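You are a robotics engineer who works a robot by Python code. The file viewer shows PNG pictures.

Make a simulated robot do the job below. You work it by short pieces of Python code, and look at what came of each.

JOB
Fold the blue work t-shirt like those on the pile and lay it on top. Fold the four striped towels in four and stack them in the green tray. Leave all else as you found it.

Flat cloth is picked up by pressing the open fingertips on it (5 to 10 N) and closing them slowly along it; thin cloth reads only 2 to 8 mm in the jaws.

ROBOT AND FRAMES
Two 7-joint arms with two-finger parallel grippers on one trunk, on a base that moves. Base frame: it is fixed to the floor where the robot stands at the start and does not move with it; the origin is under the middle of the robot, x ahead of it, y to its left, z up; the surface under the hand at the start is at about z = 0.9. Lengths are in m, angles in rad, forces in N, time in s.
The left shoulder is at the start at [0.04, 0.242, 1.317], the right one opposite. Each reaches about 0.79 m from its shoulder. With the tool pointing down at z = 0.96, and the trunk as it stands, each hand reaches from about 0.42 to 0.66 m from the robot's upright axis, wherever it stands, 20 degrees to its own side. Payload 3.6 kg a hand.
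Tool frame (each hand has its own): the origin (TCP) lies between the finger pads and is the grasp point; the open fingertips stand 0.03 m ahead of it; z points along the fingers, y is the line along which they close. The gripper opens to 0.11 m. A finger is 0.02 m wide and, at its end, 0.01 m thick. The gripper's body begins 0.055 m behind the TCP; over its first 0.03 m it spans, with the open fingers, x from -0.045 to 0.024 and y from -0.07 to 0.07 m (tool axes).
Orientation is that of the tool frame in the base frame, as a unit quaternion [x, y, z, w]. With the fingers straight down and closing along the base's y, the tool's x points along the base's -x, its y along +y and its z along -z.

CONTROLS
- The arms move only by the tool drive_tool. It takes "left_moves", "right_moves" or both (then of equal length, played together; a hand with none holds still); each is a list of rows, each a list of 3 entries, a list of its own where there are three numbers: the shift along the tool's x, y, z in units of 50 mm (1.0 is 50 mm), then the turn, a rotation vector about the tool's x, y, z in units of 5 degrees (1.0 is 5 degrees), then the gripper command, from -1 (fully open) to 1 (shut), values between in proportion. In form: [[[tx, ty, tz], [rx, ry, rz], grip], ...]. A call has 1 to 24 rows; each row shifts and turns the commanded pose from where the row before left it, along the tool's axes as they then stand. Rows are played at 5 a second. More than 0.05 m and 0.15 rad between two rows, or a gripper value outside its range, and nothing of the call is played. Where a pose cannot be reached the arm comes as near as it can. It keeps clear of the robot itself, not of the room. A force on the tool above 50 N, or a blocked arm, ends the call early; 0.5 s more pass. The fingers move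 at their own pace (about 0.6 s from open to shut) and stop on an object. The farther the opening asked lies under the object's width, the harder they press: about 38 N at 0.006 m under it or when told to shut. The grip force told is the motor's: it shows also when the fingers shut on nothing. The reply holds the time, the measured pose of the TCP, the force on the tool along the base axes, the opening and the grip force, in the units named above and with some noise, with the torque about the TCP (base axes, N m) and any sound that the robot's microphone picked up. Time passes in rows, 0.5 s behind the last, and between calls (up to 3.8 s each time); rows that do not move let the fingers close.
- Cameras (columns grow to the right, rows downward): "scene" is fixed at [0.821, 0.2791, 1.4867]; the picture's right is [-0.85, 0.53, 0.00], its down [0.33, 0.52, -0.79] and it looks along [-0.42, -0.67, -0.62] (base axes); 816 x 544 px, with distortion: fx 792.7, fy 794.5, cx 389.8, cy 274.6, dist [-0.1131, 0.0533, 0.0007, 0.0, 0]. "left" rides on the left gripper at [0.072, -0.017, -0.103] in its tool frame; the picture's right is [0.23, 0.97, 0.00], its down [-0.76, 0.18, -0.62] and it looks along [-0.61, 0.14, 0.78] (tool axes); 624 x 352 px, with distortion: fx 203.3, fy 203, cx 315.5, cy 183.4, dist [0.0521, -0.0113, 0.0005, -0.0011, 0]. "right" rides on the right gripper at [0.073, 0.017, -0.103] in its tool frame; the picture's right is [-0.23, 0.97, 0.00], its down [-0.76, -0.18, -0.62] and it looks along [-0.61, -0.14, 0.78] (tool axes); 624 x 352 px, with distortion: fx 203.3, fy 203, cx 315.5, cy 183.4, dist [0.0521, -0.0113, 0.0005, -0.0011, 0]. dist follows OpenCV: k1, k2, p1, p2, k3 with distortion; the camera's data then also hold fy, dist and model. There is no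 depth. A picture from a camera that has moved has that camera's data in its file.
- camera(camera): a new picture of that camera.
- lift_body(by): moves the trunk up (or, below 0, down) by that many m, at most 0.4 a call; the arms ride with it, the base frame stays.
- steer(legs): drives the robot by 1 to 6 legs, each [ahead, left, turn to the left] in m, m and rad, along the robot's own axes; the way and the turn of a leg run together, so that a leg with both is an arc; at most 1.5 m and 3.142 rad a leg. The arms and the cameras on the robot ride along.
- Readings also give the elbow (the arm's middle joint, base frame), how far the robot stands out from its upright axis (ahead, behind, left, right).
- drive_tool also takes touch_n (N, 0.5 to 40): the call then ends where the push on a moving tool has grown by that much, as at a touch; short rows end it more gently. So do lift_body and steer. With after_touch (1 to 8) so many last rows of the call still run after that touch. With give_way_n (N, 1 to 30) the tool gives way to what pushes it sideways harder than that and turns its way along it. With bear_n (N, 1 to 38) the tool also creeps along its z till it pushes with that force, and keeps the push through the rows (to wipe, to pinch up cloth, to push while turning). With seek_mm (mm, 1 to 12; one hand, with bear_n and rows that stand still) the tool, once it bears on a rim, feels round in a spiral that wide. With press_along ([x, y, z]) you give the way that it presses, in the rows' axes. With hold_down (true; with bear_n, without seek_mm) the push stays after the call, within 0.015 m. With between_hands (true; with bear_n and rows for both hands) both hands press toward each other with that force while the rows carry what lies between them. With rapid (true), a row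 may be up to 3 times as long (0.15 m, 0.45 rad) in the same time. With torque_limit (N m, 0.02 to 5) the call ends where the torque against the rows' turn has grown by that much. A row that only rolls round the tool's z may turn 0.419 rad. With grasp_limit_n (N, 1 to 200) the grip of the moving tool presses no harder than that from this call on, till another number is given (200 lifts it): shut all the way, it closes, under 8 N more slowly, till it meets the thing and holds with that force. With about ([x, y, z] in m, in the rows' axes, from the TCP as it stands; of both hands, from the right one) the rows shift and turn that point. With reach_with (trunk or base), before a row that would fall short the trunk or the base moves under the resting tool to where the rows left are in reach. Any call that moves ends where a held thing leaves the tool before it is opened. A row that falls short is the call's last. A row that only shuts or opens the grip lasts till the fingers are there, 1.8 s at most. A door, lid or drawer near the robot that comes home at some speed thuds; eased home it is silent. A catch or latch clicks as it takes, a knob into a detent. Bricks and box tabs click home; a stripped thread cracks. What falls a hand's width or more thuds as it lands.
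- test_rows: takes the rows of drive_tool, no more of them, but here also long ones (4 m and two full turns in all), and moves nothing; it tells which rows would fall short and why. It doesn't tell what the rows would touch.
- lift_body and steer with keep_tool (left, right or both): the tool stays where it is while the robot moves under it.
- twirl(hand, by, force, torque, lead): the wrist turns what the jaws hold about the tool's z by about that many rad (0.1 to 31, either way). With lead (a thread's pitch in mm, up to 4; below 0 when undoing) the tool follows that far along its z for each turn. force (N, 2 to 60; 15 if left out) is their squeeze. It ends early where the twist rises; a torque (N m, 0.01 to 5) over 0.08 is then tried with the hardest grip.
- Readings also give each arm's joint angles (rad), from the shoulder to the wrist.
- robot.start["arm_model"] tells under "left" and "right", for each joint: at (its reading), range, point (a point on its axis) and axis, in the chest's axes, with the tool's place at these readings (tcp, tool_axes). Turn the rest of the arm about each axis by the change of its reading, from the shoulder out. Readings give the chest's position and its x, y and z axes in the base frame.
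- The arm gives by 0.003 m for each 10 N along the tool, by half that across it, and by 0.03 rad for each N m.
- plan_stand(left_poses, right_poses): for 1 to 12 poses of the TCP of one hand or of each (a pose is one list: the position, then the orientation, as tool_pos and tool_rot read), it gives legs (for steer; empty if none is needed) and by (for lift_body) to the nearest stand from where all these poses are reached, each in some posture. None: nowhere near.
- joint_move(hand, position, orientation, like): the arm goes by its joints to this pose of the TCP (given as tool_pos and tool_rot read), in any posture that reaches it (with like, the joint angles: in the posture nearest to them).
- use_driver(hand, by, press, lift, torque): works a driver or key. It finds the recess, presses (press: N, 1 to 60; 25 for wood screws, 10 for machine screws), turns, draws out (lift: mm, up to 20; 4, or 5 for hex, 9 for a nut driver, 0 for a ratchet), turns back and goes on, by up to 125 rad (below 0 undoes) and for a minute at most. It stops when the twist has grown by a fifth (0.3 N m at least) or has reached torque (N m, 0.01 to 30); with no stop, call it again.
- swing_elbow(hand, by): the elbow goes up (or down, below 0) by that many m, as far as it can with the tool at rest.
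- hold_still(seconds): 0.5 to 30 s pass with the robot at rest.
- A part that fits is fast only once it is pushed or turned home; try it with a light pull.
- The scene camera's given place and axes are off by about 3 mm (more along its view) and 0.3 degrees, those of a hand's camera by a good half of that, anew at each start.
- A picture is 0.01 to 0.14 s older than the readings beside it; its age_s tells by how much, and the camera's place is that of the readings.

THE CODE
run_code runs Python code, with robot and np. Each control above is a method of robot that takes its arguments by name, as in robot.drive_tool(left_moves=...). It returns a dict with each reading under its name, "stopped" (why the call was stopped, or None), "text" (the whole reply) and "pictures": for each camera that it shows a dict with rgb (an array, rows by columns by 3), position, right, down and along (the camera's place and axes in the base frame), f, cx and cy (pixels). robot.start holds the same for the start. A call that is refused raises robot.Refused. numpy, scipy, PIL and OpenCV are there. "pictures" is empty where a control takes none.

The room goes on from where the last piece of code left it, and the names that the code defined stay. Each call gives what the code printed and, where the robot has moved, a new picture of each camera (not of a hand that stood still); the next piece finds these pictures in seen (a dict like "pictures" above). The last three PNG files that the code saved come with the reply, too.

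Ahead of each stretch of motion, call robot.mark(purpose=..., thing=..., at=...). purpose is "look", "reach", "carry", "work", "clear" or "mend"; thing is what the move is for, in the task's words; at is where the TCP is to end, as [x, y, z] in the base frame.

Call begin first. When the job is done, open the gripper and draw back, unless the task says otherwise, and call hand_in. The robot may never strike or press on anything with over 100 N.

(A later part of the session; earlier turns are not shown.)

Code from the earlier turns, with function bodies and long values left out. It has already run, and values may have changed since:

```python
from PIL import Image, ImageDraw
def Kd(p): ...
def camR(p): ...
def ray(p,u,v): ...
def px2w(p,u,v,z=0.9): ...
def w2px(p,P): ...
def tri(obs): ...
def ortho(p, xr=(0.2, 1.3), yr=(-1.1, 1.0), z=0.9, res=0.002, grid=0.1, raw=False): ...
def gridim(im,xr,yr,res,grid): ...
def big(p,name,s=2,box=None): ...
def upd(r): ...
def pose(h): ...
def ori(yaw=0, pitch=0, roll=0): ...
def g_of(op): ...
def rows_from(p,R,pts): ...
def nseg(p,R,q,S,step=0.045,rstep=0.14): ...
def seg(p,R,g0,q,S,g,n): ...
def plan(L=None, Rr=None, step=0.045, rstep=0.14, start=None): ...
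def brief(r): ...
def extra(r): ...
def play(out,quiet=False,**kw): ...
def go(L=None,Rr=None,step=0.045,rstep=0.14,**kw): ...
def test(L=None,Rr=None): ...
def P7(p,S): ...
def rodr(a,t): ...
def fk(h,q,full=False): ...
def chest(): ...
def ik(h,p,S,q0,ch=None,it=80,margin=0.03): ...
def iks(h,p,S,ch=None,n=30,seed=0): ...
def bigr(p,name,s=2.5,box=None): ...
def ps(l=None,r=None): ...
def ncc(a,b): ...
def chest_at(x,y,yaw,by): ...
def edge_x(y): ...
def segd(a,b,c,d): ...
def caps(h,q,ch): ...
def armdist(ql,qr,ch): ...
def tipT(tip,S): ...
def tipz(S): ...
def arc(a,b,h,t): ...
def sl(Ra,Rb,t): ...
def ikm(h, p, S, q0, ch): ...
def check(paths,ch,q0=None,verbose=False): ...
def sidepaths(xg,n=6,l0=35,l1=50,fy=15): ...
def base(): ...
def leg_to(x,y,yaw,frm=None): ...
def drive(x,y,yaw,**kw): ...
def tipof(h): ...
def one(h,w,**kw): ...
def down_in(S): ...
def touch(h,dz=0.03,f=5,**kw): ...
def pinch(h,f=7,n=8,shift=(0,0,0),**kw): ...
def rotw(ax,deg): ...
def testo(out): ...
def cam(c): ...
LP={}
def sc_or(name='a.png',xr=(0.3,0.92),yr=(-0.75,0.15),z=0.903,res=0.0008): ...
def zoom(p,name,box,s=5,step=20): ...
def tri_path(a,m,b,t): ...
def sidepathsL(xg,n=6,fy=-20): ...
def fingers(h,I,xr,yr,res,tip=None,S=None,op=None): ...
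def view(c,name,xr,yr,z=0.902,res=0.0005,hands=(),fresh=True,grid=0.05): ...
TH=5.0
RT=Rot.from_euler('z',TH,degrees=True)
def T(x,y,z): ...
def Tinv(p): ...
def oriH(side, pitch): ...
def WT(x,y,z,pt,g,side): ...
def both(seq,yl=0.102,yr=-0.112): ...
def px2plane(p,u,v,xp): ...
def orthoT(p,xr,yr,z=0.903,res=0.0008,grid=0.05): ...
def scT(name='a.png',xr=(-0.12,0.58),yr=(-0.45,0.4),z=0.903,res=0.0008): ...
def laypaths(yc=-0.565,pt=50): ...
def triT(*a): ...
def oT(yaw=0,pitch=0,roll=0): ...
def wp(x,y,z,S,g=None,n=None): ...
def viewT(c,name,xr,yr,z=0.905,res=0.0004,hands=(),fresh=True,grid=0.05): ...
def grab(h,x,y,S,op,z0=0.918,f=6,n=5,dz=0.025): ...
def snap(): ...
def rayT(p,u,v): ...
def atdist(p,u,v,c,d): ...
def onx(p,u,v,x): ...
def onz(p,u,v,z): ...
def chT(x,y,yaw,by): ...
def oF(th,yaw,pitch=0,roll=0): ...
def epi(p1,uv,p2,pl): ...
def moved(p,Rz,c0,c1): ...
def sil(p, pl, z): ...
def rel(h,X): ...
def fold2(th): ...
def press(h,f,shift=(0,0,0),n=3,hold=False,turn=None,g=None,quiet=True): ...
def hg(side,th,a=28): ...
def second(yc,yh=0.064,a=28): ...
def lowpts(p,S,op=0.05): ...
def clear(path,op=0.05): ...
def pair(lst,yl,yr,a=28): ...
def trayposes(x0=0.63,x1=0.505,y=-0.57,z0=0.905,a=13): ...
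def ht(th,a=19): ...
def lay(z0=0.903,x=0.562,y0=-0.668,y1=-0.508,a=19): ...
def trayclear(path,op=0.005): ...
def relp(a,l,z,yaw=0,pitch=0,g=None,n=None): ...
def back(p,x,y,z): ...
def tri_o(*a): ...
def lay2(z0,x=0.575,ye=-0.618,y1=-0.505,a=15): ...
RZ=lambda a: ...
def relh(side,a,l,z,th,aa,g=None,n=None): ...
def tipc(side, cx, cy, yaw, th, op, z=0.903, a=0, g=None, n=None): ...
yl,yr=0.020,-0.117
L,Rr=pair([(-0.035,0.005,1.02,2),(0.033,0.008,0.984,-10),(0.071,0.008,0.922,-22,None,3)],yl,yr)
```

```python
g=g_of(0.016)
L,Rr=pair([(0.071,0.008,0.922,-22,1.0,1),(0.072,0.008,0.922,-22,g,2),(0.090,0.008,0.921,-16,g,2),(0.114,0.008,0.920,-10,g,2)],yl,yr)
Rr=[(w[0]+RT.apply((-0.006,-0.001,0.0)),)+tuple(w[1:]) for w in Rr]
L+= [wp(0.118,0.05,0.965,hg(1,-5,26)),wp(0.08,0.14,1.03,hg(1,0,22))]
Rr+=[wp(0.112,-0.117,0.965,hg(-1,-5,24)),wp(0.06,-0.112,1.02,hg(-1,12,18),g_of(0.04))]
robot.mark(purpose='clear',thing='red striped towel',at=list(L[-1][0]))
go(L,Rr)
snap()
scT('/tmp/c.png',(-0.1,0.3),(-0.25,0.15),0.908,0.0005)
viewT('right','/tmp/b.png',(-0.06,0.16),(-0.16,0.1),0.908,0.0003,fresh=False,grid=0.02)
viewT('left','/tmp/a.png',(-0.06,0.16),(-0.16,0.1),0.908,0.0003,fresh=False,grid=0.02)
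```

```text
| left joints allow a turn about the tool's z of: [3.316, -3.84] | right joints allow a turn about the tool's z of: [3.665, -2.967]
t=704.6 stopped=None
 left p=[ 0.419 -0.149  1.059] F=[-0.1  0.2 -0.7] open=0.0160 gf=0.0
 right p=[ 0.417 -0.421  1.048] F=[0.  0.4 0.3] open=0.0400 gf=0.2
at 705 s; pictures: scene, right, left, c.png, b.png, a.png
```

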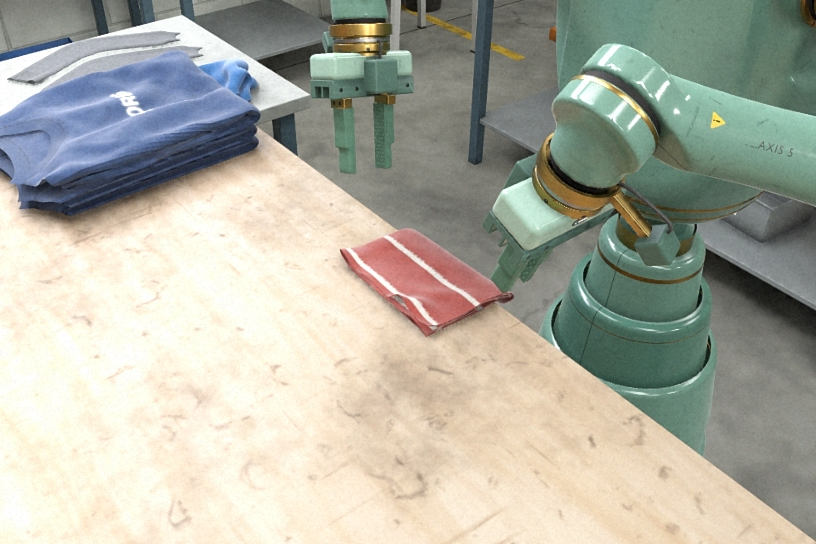

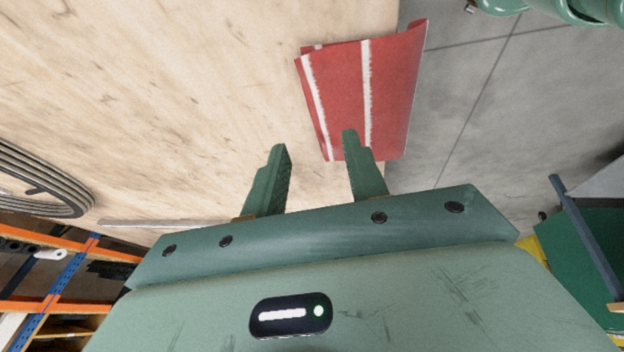

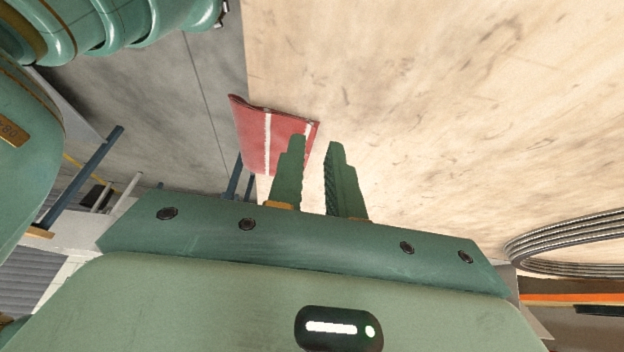

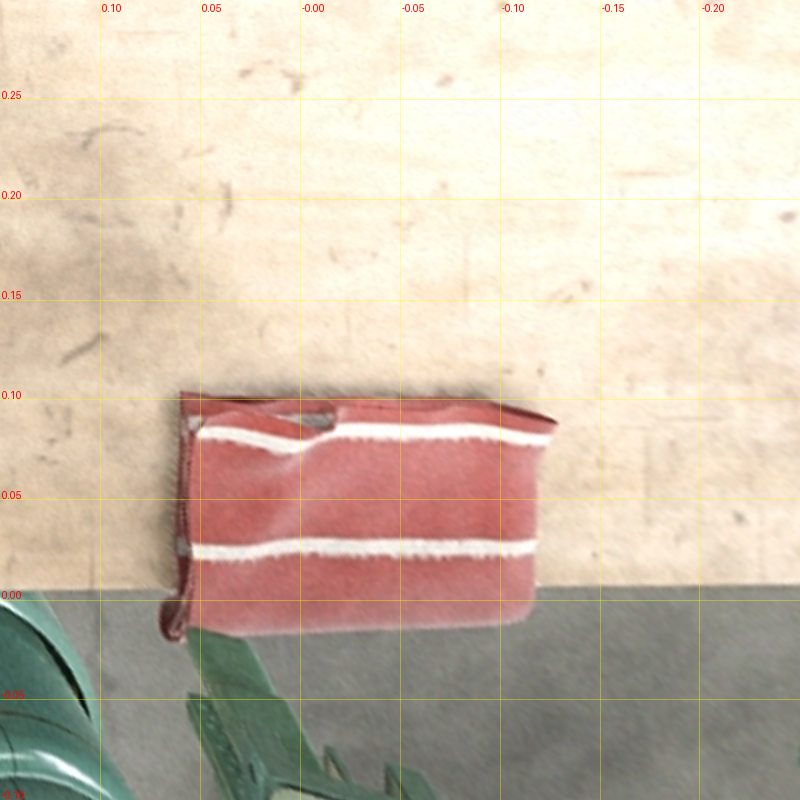

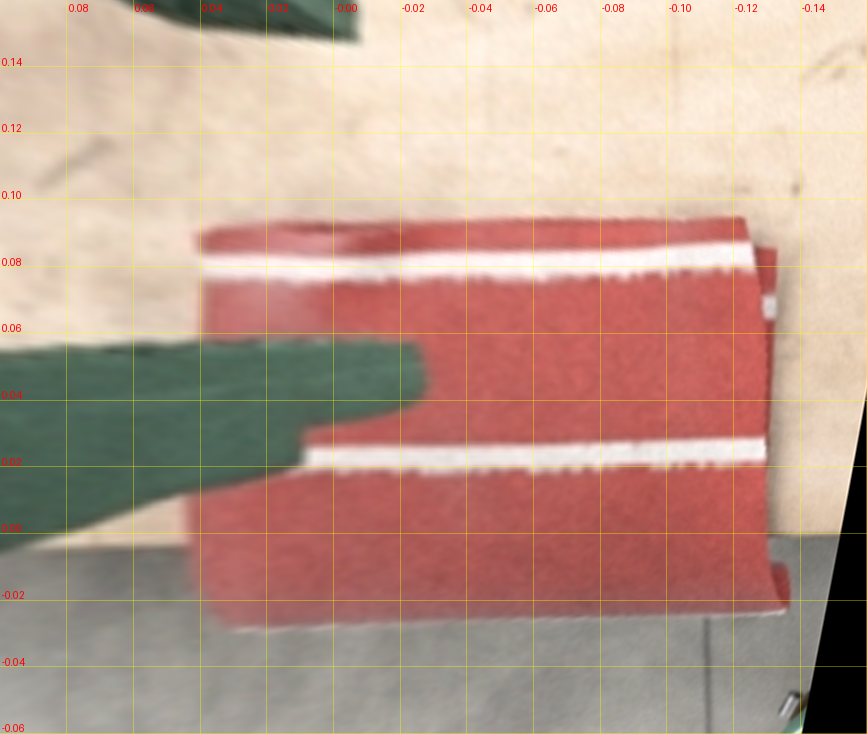

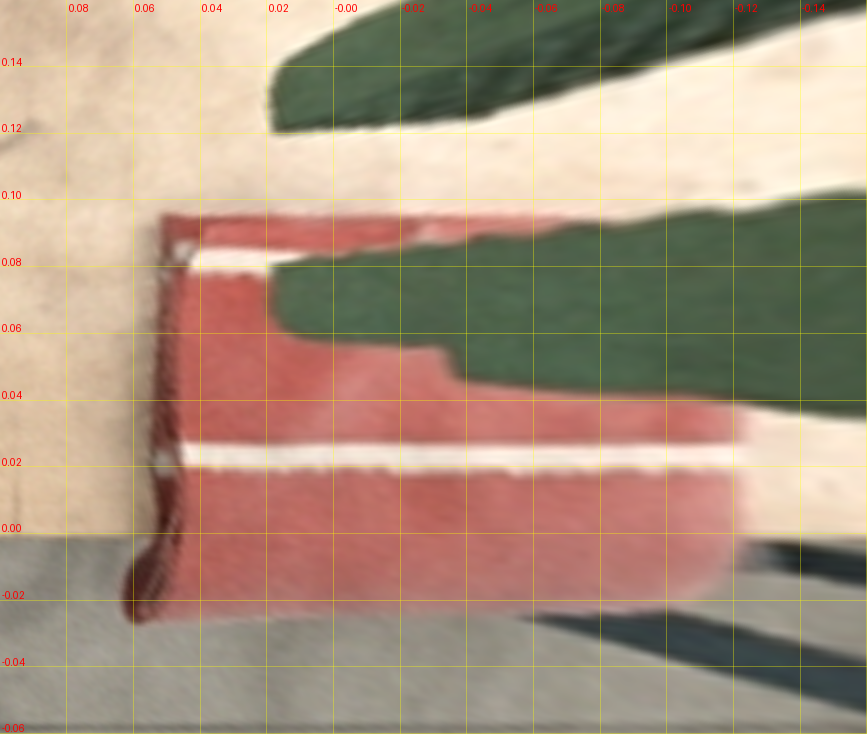

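```python
ym=-0.031
Rr=[wp(-0.03,ym-0.05,1.0,hg(-1,42,16),g_of(0.058)),wp(-0.068,ym-0.017,0.906,hg(-1,86,16),g_of(0.058))]
L=[wp(0.03,0.20,1.08,oT(-80,20)),wp(-0.02,0.24,1.10,oT(-70,20))]
robot.mark(purpose='reach',thing='red striped towel',at=list(tipT(T(-0.009,ym,0.905),hg(-1,86,16))))
t_=test(L,Rr)
if 'every row' in t_['text']:
    go(L,Rr)
    P=cam('right')
    zoom(P,'/tmp/a.png',(200,40,440,220),4)
    print(Tinv(tipof('right')))
```

```text
every row is in reach
  | left joints allow a turn about the tool's z of: [3.84, -2.967] | right joints allow a turn about the tool's z of: [3.142, -4.887]
t=707.2 stopped=None
 left p=[ 0.308 -0.058  1.128] F=[-0.5  0.1 -0.5] open=0.0160 gf=0.1
 right p=[ 0.262 -0.369  0.908] F=[ 0.5 -0.4  0. ] open=0.0581 gf=0.0
[-0.068 -0.048  0.906]
at 707 s; pictures: scene, right, left, a.png
```

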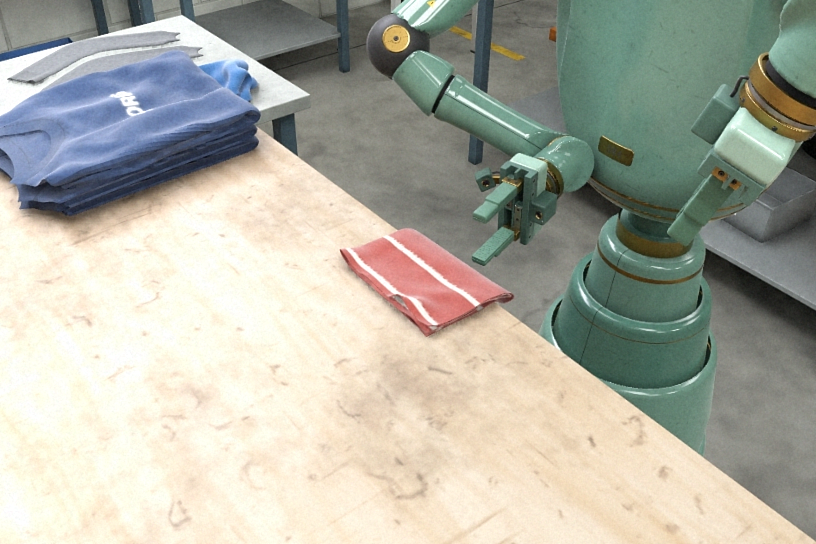

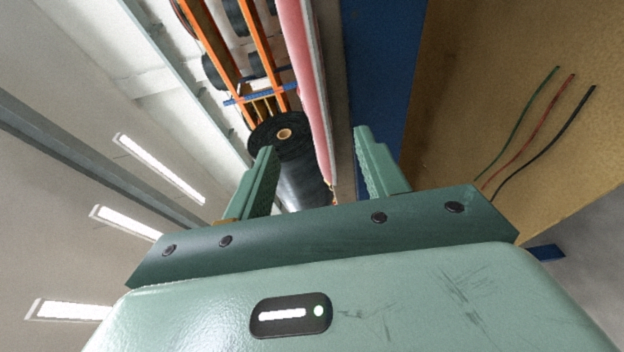

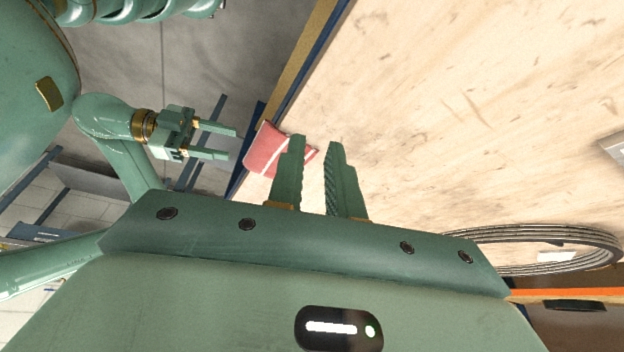

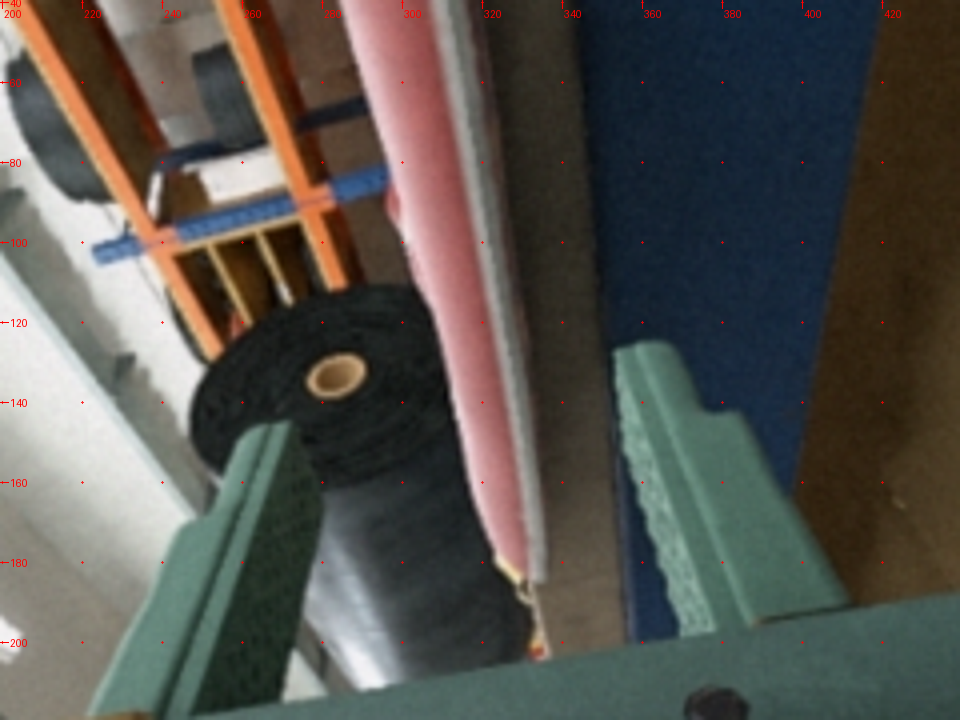

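```python
for u_,v_ in((308,120),(331,120)): print(onx(P,u_,v_,-0.02).round(4))
one('right',[wp(-0.035,ym-0.007,0.901,hg(-1,86,16),None,2),wp(-0.0095,ym,0.901,hg(-1,86,16),None,3),wp(-0.0095,ym,0.905,hg(-1,86,16),1.0,4),(None,None,1.0,1)])
print(Tinv(tipof('right')))
P=cam('right')
zoom(P,'/tmp/a.png',(200,40,440,220),4)
scT('/tmp/c.png',(-0.1,0.2),(-0.2,0.15),0.908,0.0005)
```

```text
[-0.02  -0.039  0.908]
[-0.02  -0.033  0.887]
  | right joints allow a turn about the tool's z of: [3.316, -4.712]
t=709.3 stopped=None
 left p=[ 0.308 -0.057  1.128] F=[-0.2  0.3 -0.6] open=0.0160 gf=0.0
 right p=[ 0.318 -0.347  0.907] F=[ 0.1 -0.2  0. ] open=0.0064 gf=6.6
[-0.01  -0.031  0.905]
at 709 s; pictures: scene, right, a.png, c.png
```

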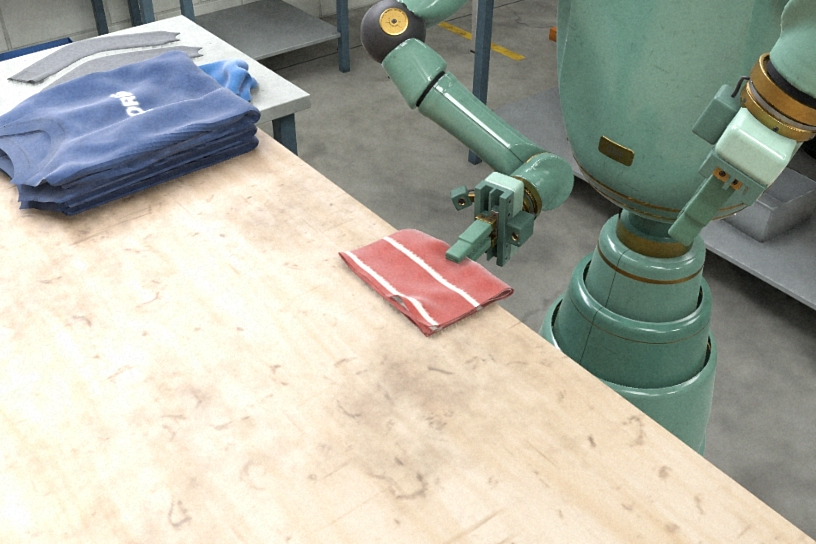

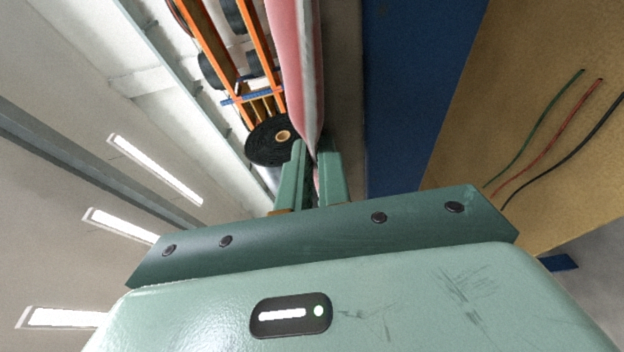

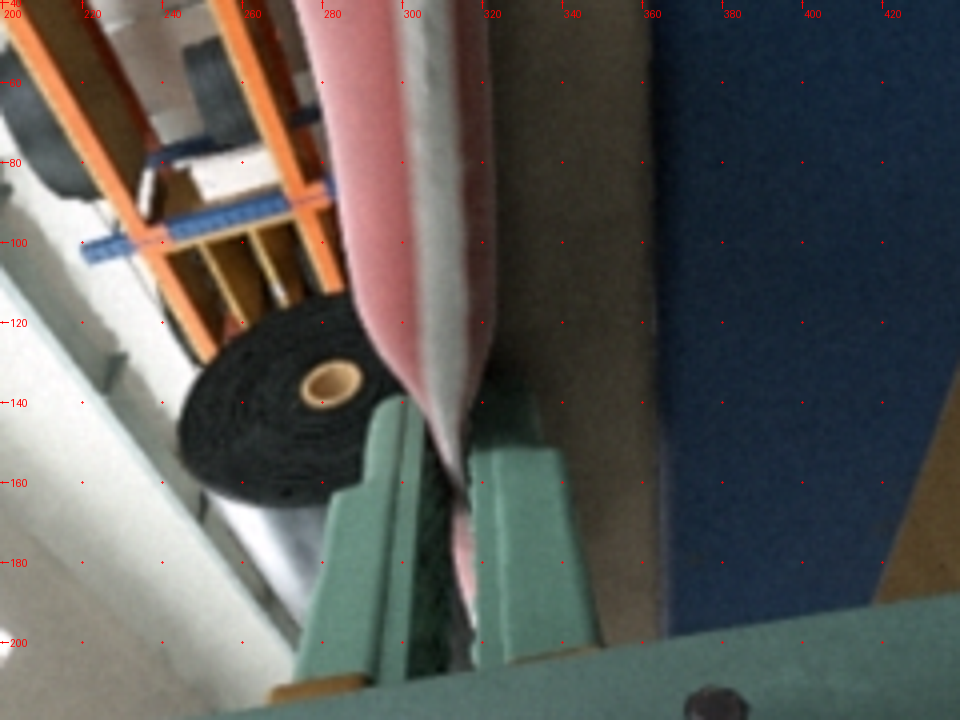

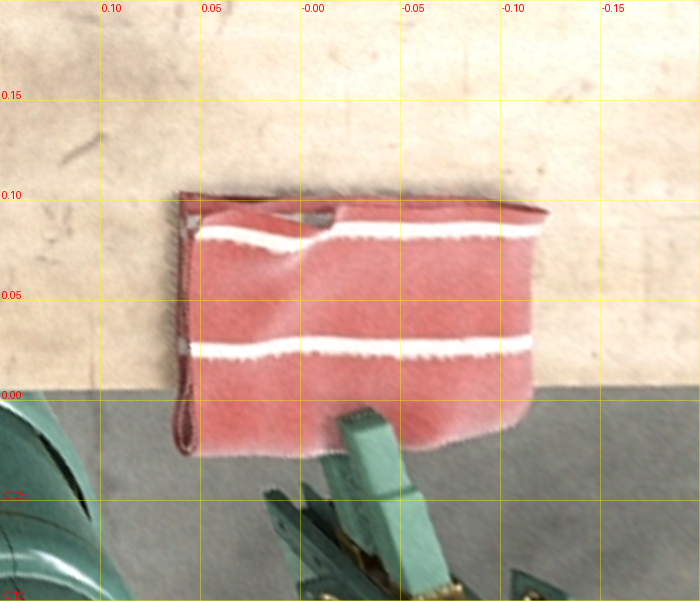

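```python
robot.mark(purpose='carry',thing='red striped towel',at=list(lay2(0.922,0.57)[-1][0]))
one('right',[wp(-0.010,ym,0.935,hg(-1,72,16),None,2),wp(-0.005,ym-0.01,1.01,hg(-1,35,15)),wp(-0.02,-0.06,1.12,hg(-1,0,15))])
snap()
zoom(LP['scene'],'/tmp/a.png',(280,0,600,260),3)
```

```text
| right joints allow a turn about the tool's z of: [3.316, -4.014]
t=712.3 stopped=None
 left p=[ 0.308 -0.058  1.128] F=[-0.1  0.2 -0.5] open=0.0160 gf=0.0
 right p=[ 0.34  -0.374  1.149] F=[0.  0.3 0.4] open=0.0041 gf=38.0
at 714 s; pictures: scene, right, a.png
```

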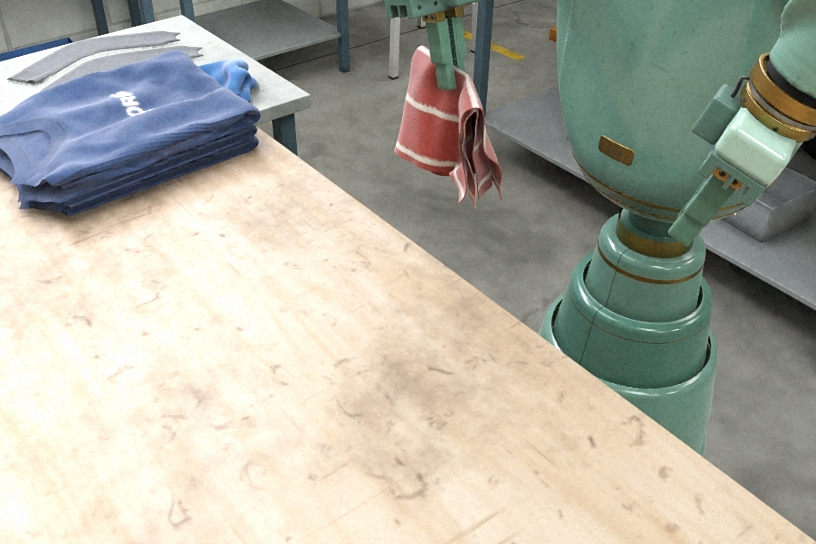

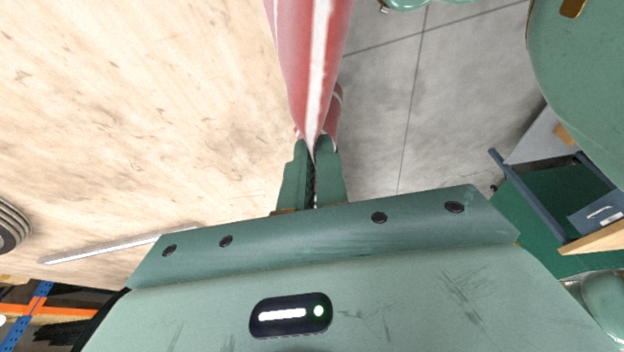

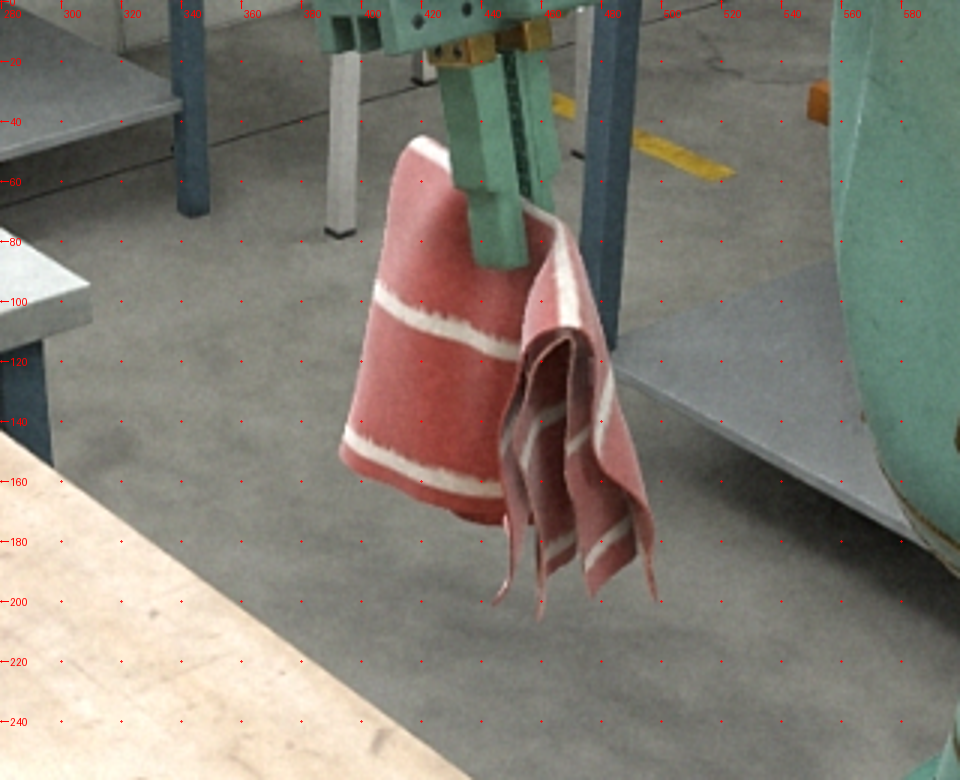

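```python
robot.mark(purpose='mend',thing='red striped towel',at=list(tipT(T(-0.02,-0.06,1.12),hg(-1,0,-12))))
w=[wp(-0.02,-0.075,1.11,hg(-1,0,-12))]
t_=test(Rr=w)
if 'every row' in t_['text']:
    one('right',w)
    snap()
    zoom(LP['scene'],'/tmp/a.png',(280,0,600,260),3)
```

```text
every row is in reach
  | right joints allow a turn about the tool's z of: [2.967, -4.014]
t=715.7 stopped=None
 left p=[ 0.308 -0.057  1.128] F=[-0.2  0.1 -0.7] open=0.0160 gf=0.1
 right p=[ 0.339 -0.375  1.14 ] F=[-0.5  0.4  0. ] open=0.0041 gf=37.9
at 717 s; pictures: scene, right, a.png
```

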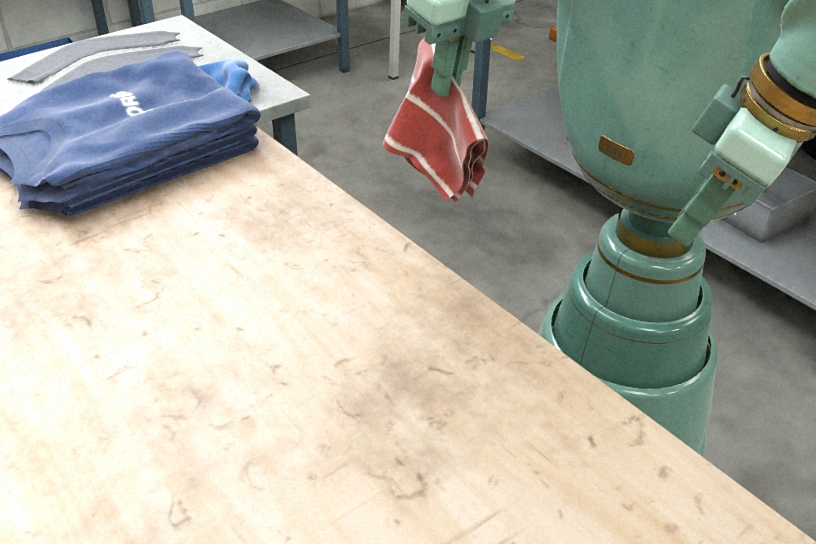

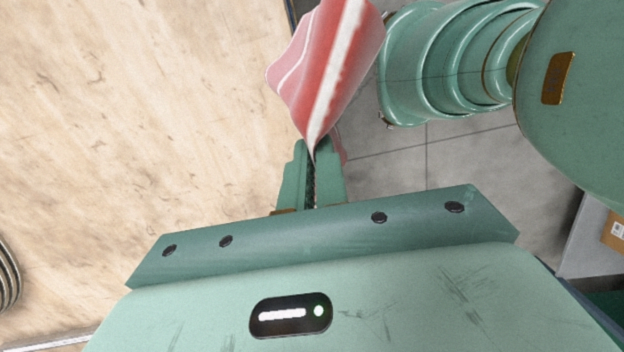

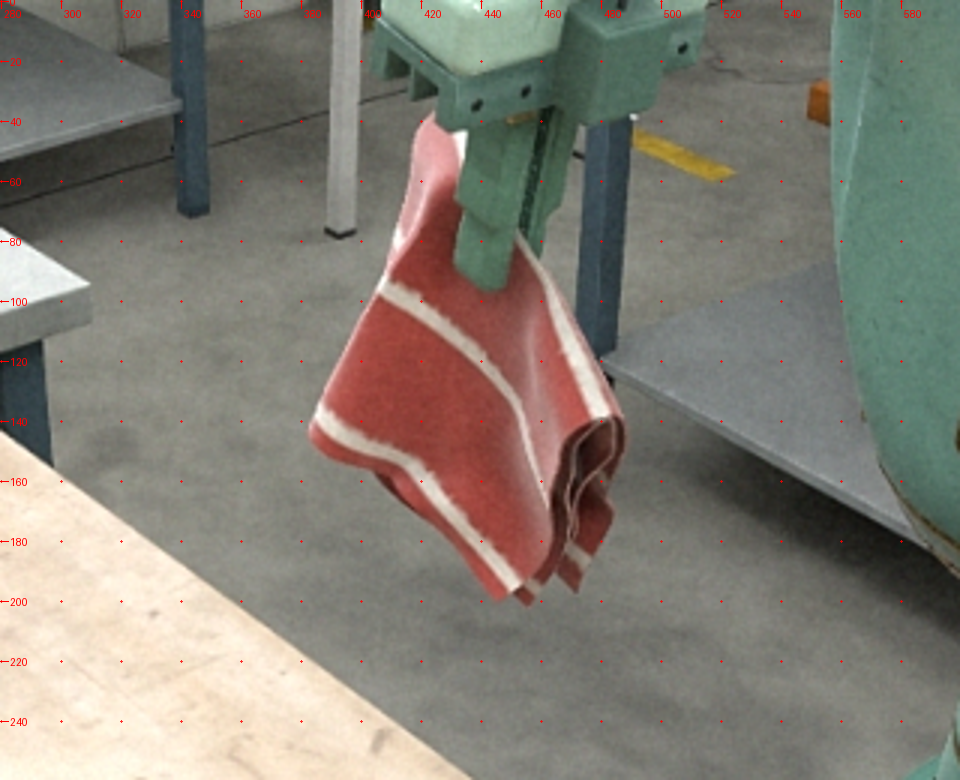

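```python
w=[wp(-0.005,-0.065,1.115,hg(-1,35,-2)),wp(0.0,-0.06,1.12,hg(-1,40,10),None,3)]
t_=test(Rr=w)
if 'every row' in t_['text']:
    robot.mark(purpose='carry',thing='red striped towel',at=list(lay2(0.922,0.57)[-1][0]))
    one('right',w)
    snap()
    zoom(LP['scene'],'/tmp/a.png',(280,0,600,260),3)
```

```text
every row is in reach
  | right joints allow a turn about the tool's z of: [2.269, -3.665]
t=718.6 stopped=None
 left p=[ 0.308 -0.058  1.128] F=[-0.2  0.3 -0.5] open=0.0160 gf=0.1
 right p=[ 0.339 -0.373  1.142] F=[0.1 0.  0.2] open=0.0041 gf=37.1
at 719 s; pictures: scene, right, a.png
```

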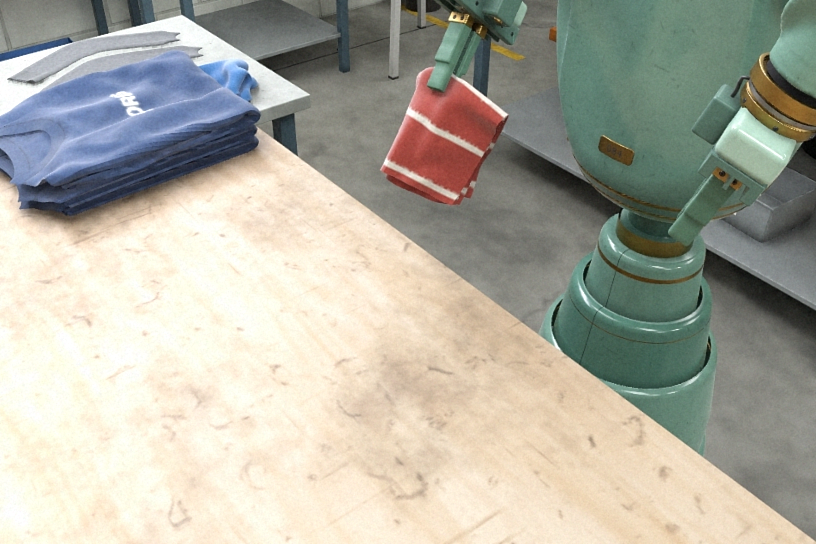

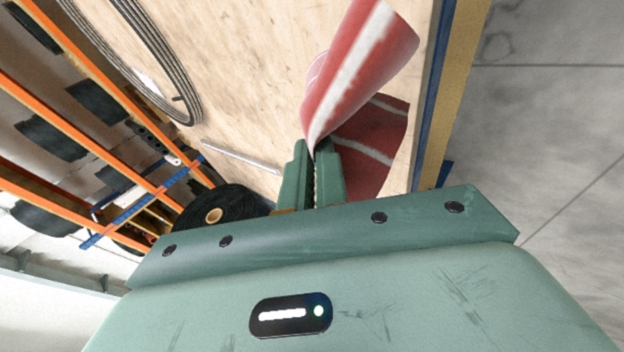

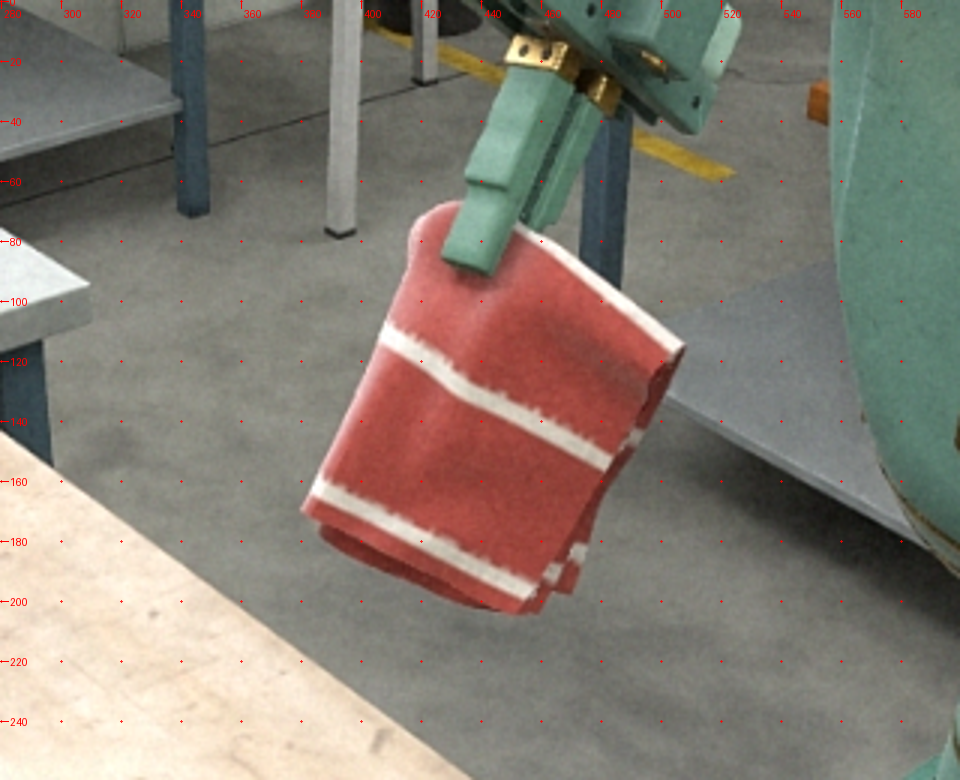

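```python
w=[wp(-0.015,-0.06,1.12,hg(-1,8,10),None,5)]
one('right',w)
snap()
zoom(LP['scene'],'/tmp/a.png',(280,0,600,260),3)
```

```text
| right joints allow a turn about the tool's z of: [3.316, -4.014]
t=720.5 stopped=None
 left p=[ 0.308 -0.058  1.128] F=[-0.1  0.2 -0.4] open=0.0160 gf=0.0
 right p=[ 0.34 -0.37  1.15] F=[-0.4  0.4  0.2] open=0.0041 gf=38.1
at 721 s; pictures: scene, right, a.png
```

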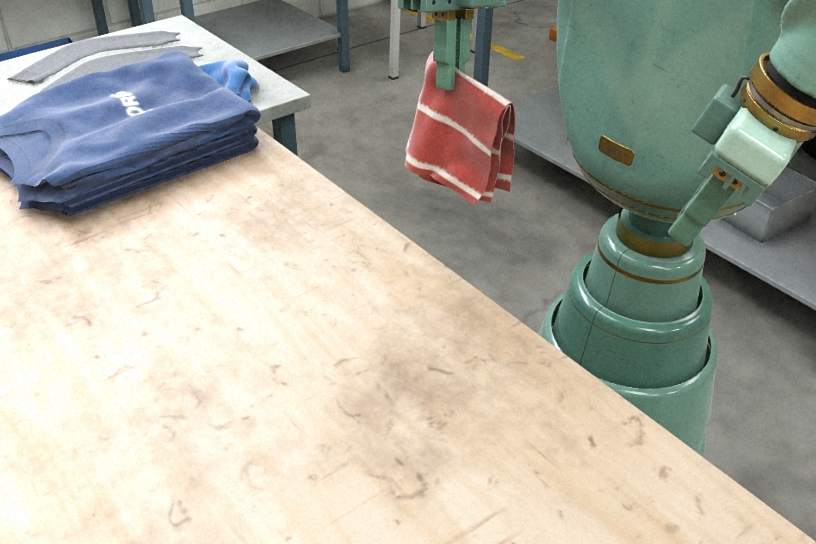

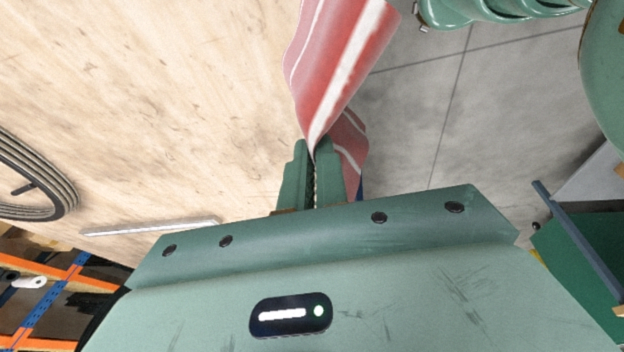

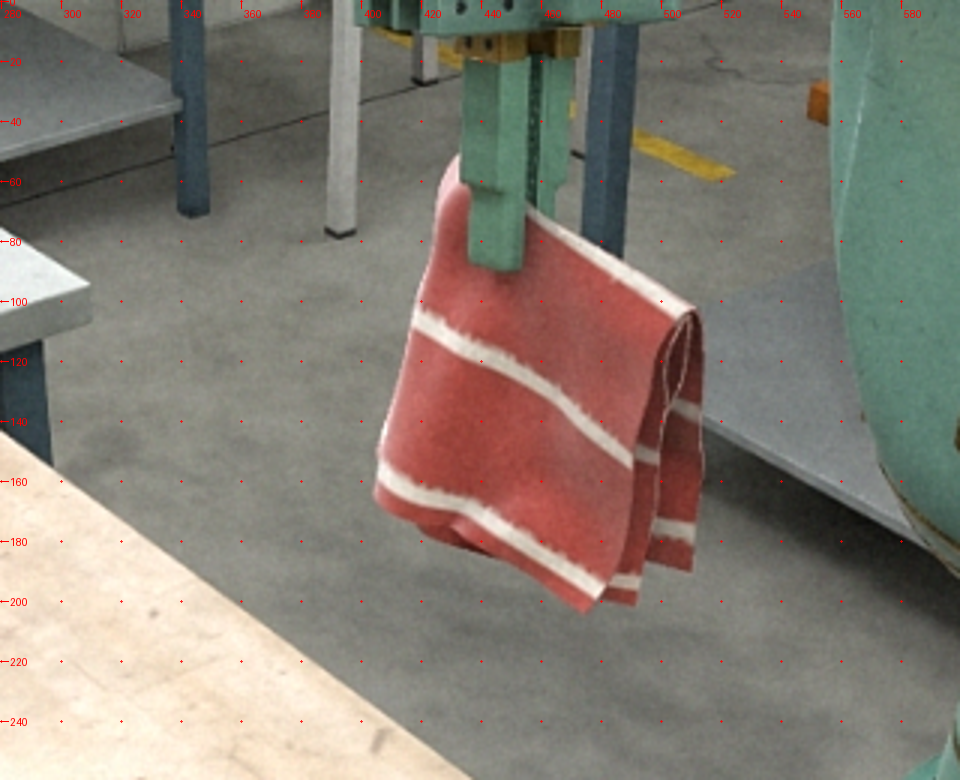

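```python
b=T(-0.288,-0.412,0.9);r=drive(b[0],b[1],TH+56)
print(Tinv(np.r_[base()[:2],0]),Tinv(tipof('right')),Tinv(tipof('left')))
W=lay2(0.922,x=0.570,ye=-0.63,a=14)
pth=[wp(0.20,-0.16,1.14,RZ(12)*hg(-1,-3,11)),wp(0.43,-0.38,1.14,RZ(-45)*hg(-1,-6,12)),wp(0.555,-0.57,1.13,RZ(-82)*hg(-1,-6,13)),wp(0.57,-0.64,1.11,ht(-6,13))]
t_=test(Rr=pth+W[1:])
if 'every row' in t_['text']:
    one('right',pth)
    print(Tinv(tipof('right')))
    P=cam('right');Image.fromarray(P['rgb']).resize((1248,704),Image.LANCZOS).save('/tmp/a.png')
    viewT('right','/tmp/b.png',(0.42,0.72),(-0.75,-0.4),0.922,fresh=False)
```

```text
t=724.7 stopped=None
 left p=[ 0.062 -0.219  1.128] F=[-0.3 -0.1 -0.5] open=0.0160 gf=0.0
 right p=[ 0.336 -0.373  1.149] F=[-0.1 -0.1  0.5] open=0.0041 gf=38.1
 base [ 0.095 -0.749] 59.6
[-0.296 -0.42   0.   ] [-0.025 -0.06   1.12 ] [-0.272  0.108  1.1  ]
right hand would fall short: row 4 (row 4: the arm is stretched; short by 0.011 m and 0.017 rad; another posture of the arm reaches the last pose; with reach_with the robot looks for a place from which the rows are in reach)
at 725 s; pictures: scene, right, left
```

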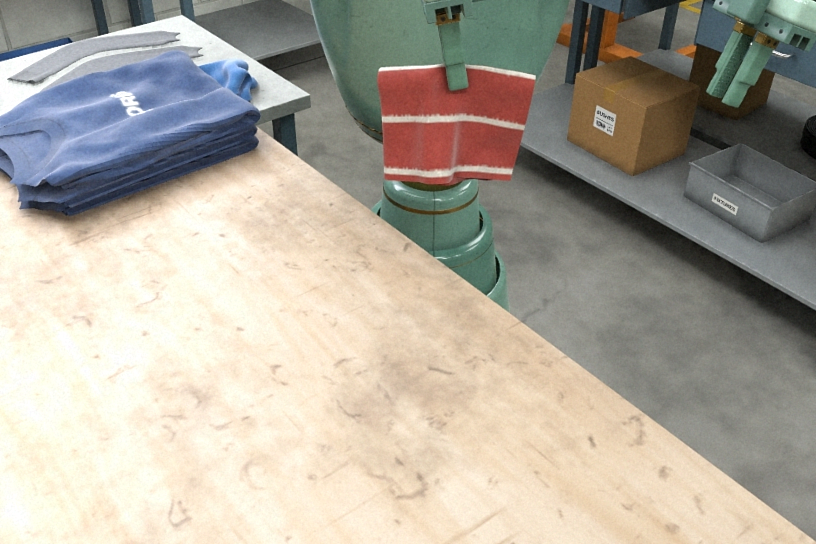

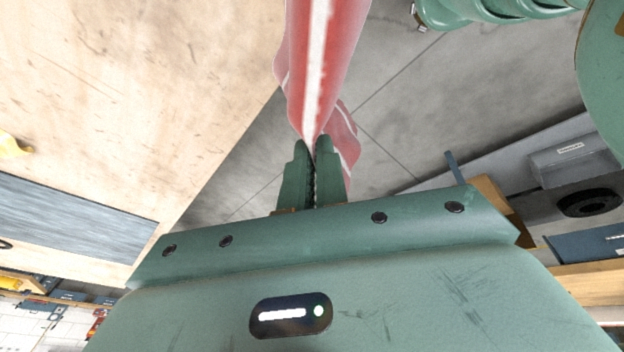

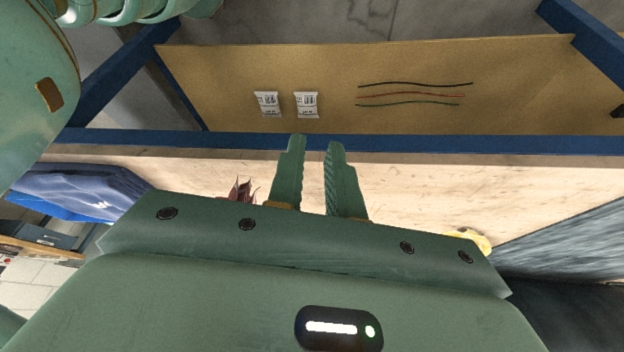

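```python
W=lay2(0.922,x=0.568,ye=-0.626,a=16)
pth=[wp(0.20,-0.16,1.14,RZ(12)*hg(-1,6,11)),wp(0.43,-0.38,1.14,RZ(-45)*hg(-1,4,13)),wp(0.55,-0.57,1.125,RZ(-82)*hg(-1,3,15)),wp(0.568,-0.636,1.095,ht(3,16))]
t_=test(Rr=pth+W[1:])
if 'every row' in t_['text']:
    one('right',pth)
    print(Tinv(tipof('right')))
    P=cam('right');Image.fromarray(P['rgb']).resize((1248,704),Image.LANCZOS).save('/tmp/a.png')
    viewT('right','/tmp/b.png',(0.42,0.72),(-0.75,-0.4),0.922,fresh=False)
```

```text
every row is in reach
  | right joints allow a turn about the tool's z of: [2.269, -3.665]
t=730.2 stopped=None
 left p=[ 0.062 -0.219  1.128] F=[-0.2  0.  -0.6] open=0.0160 gf=0.1
 right p=[ 0.965 -0.889  1.125] F=[-0.6 -0.3  0.2] open=0.0038 gf=37.7
[ 0.567 -0.637  1.096]
at 731 s; pictures: scene, right, a.png, b.png
```

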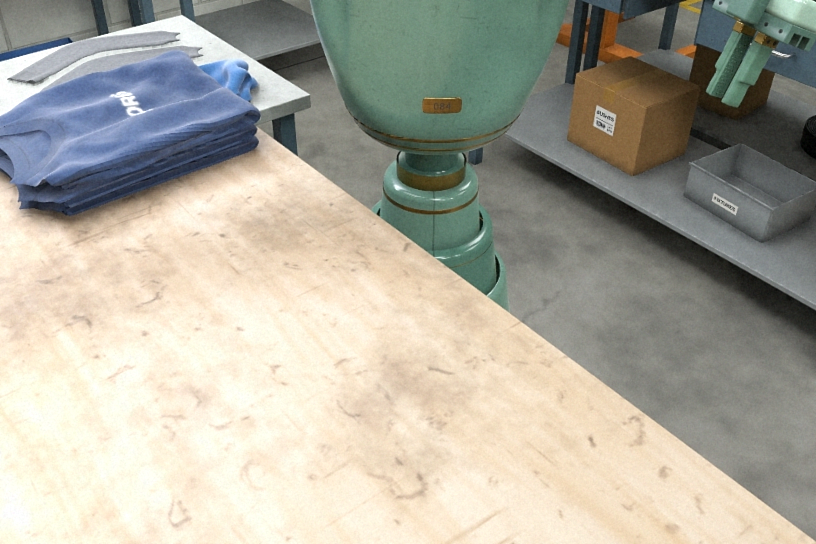

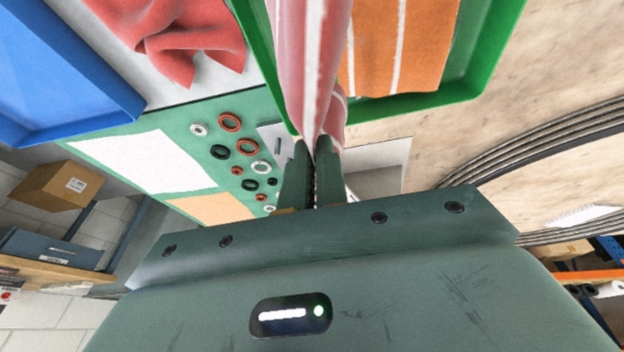

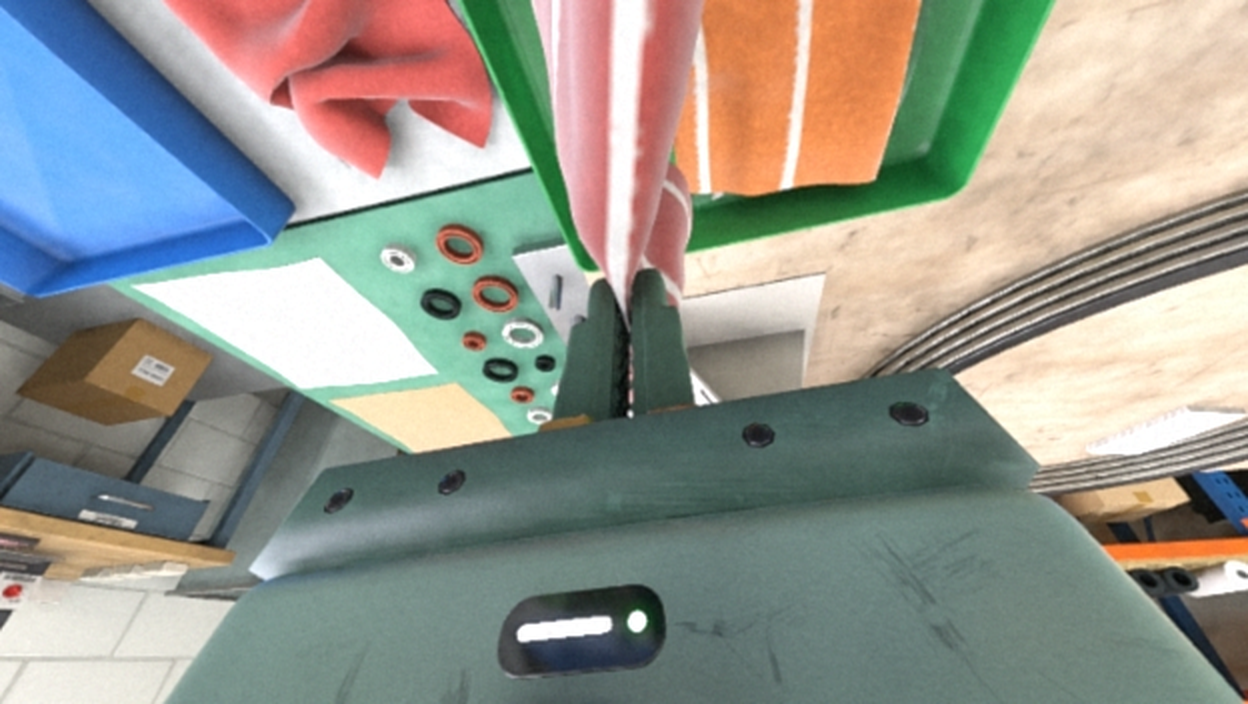

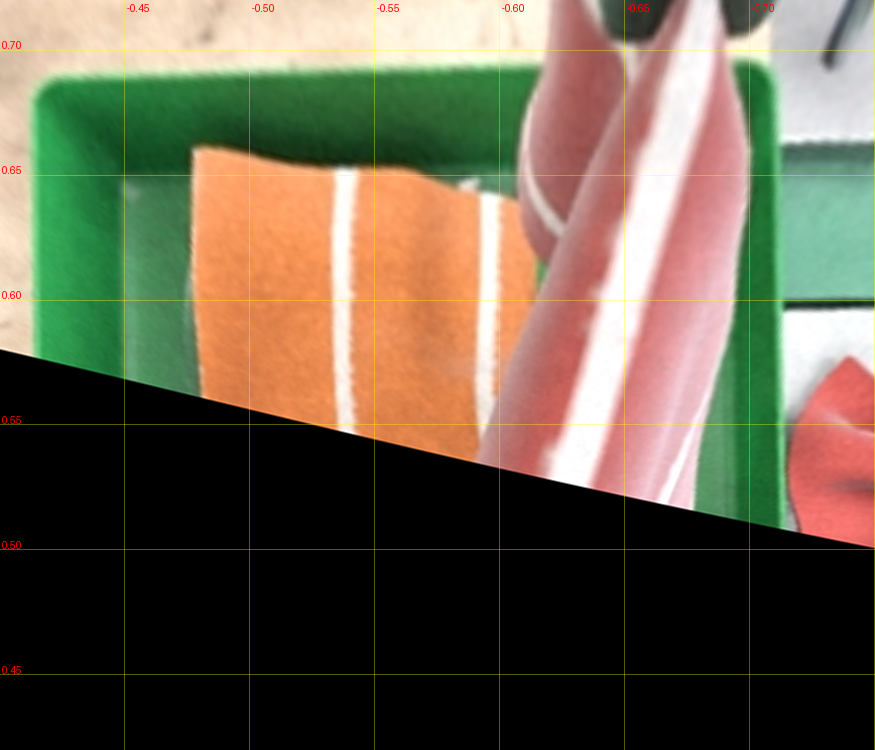

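```python
W=lay2(0.924,x=0.572,ye=-0.624,y1=-0.503,a=16)
W[-1]=wp(0.572,-0.503,0.942,ht(30,16),None,4)
print(trayclear(W))
t_=test(Rr=W[1:])
if 'every row' in t_['text']:
    one('right',W[1:])
    print(Tinv(tipof('right')))
    P=cam('right');Image.fromarray(P['rgb']).resize((1248,704),Image.LANCZOS).save('/tmp/a.png')
    viewT('right','/tmp/b.png',(0.42,0.72),(-0.75,-0.4),0.93,fresh=False)
```

```text
0.017
every row is in reach
  | right joints allow a turn about the tool's z of: [2.094, -4.014]
t=735.4 stopped=None
 left p=[ 0.062 -0.22   1.128] F=[-0.2 -0.1 -0.5] open=0.0160 gf=0.1
 right p=[ 0.958 -0.742  0.967] F=[-0.7 -0.4 -0.1] open=0.0038 gf=38.2
[ 0.572 -0.503  0.942]
at 735 s; pictures: scene, right, a.png, b.png
```

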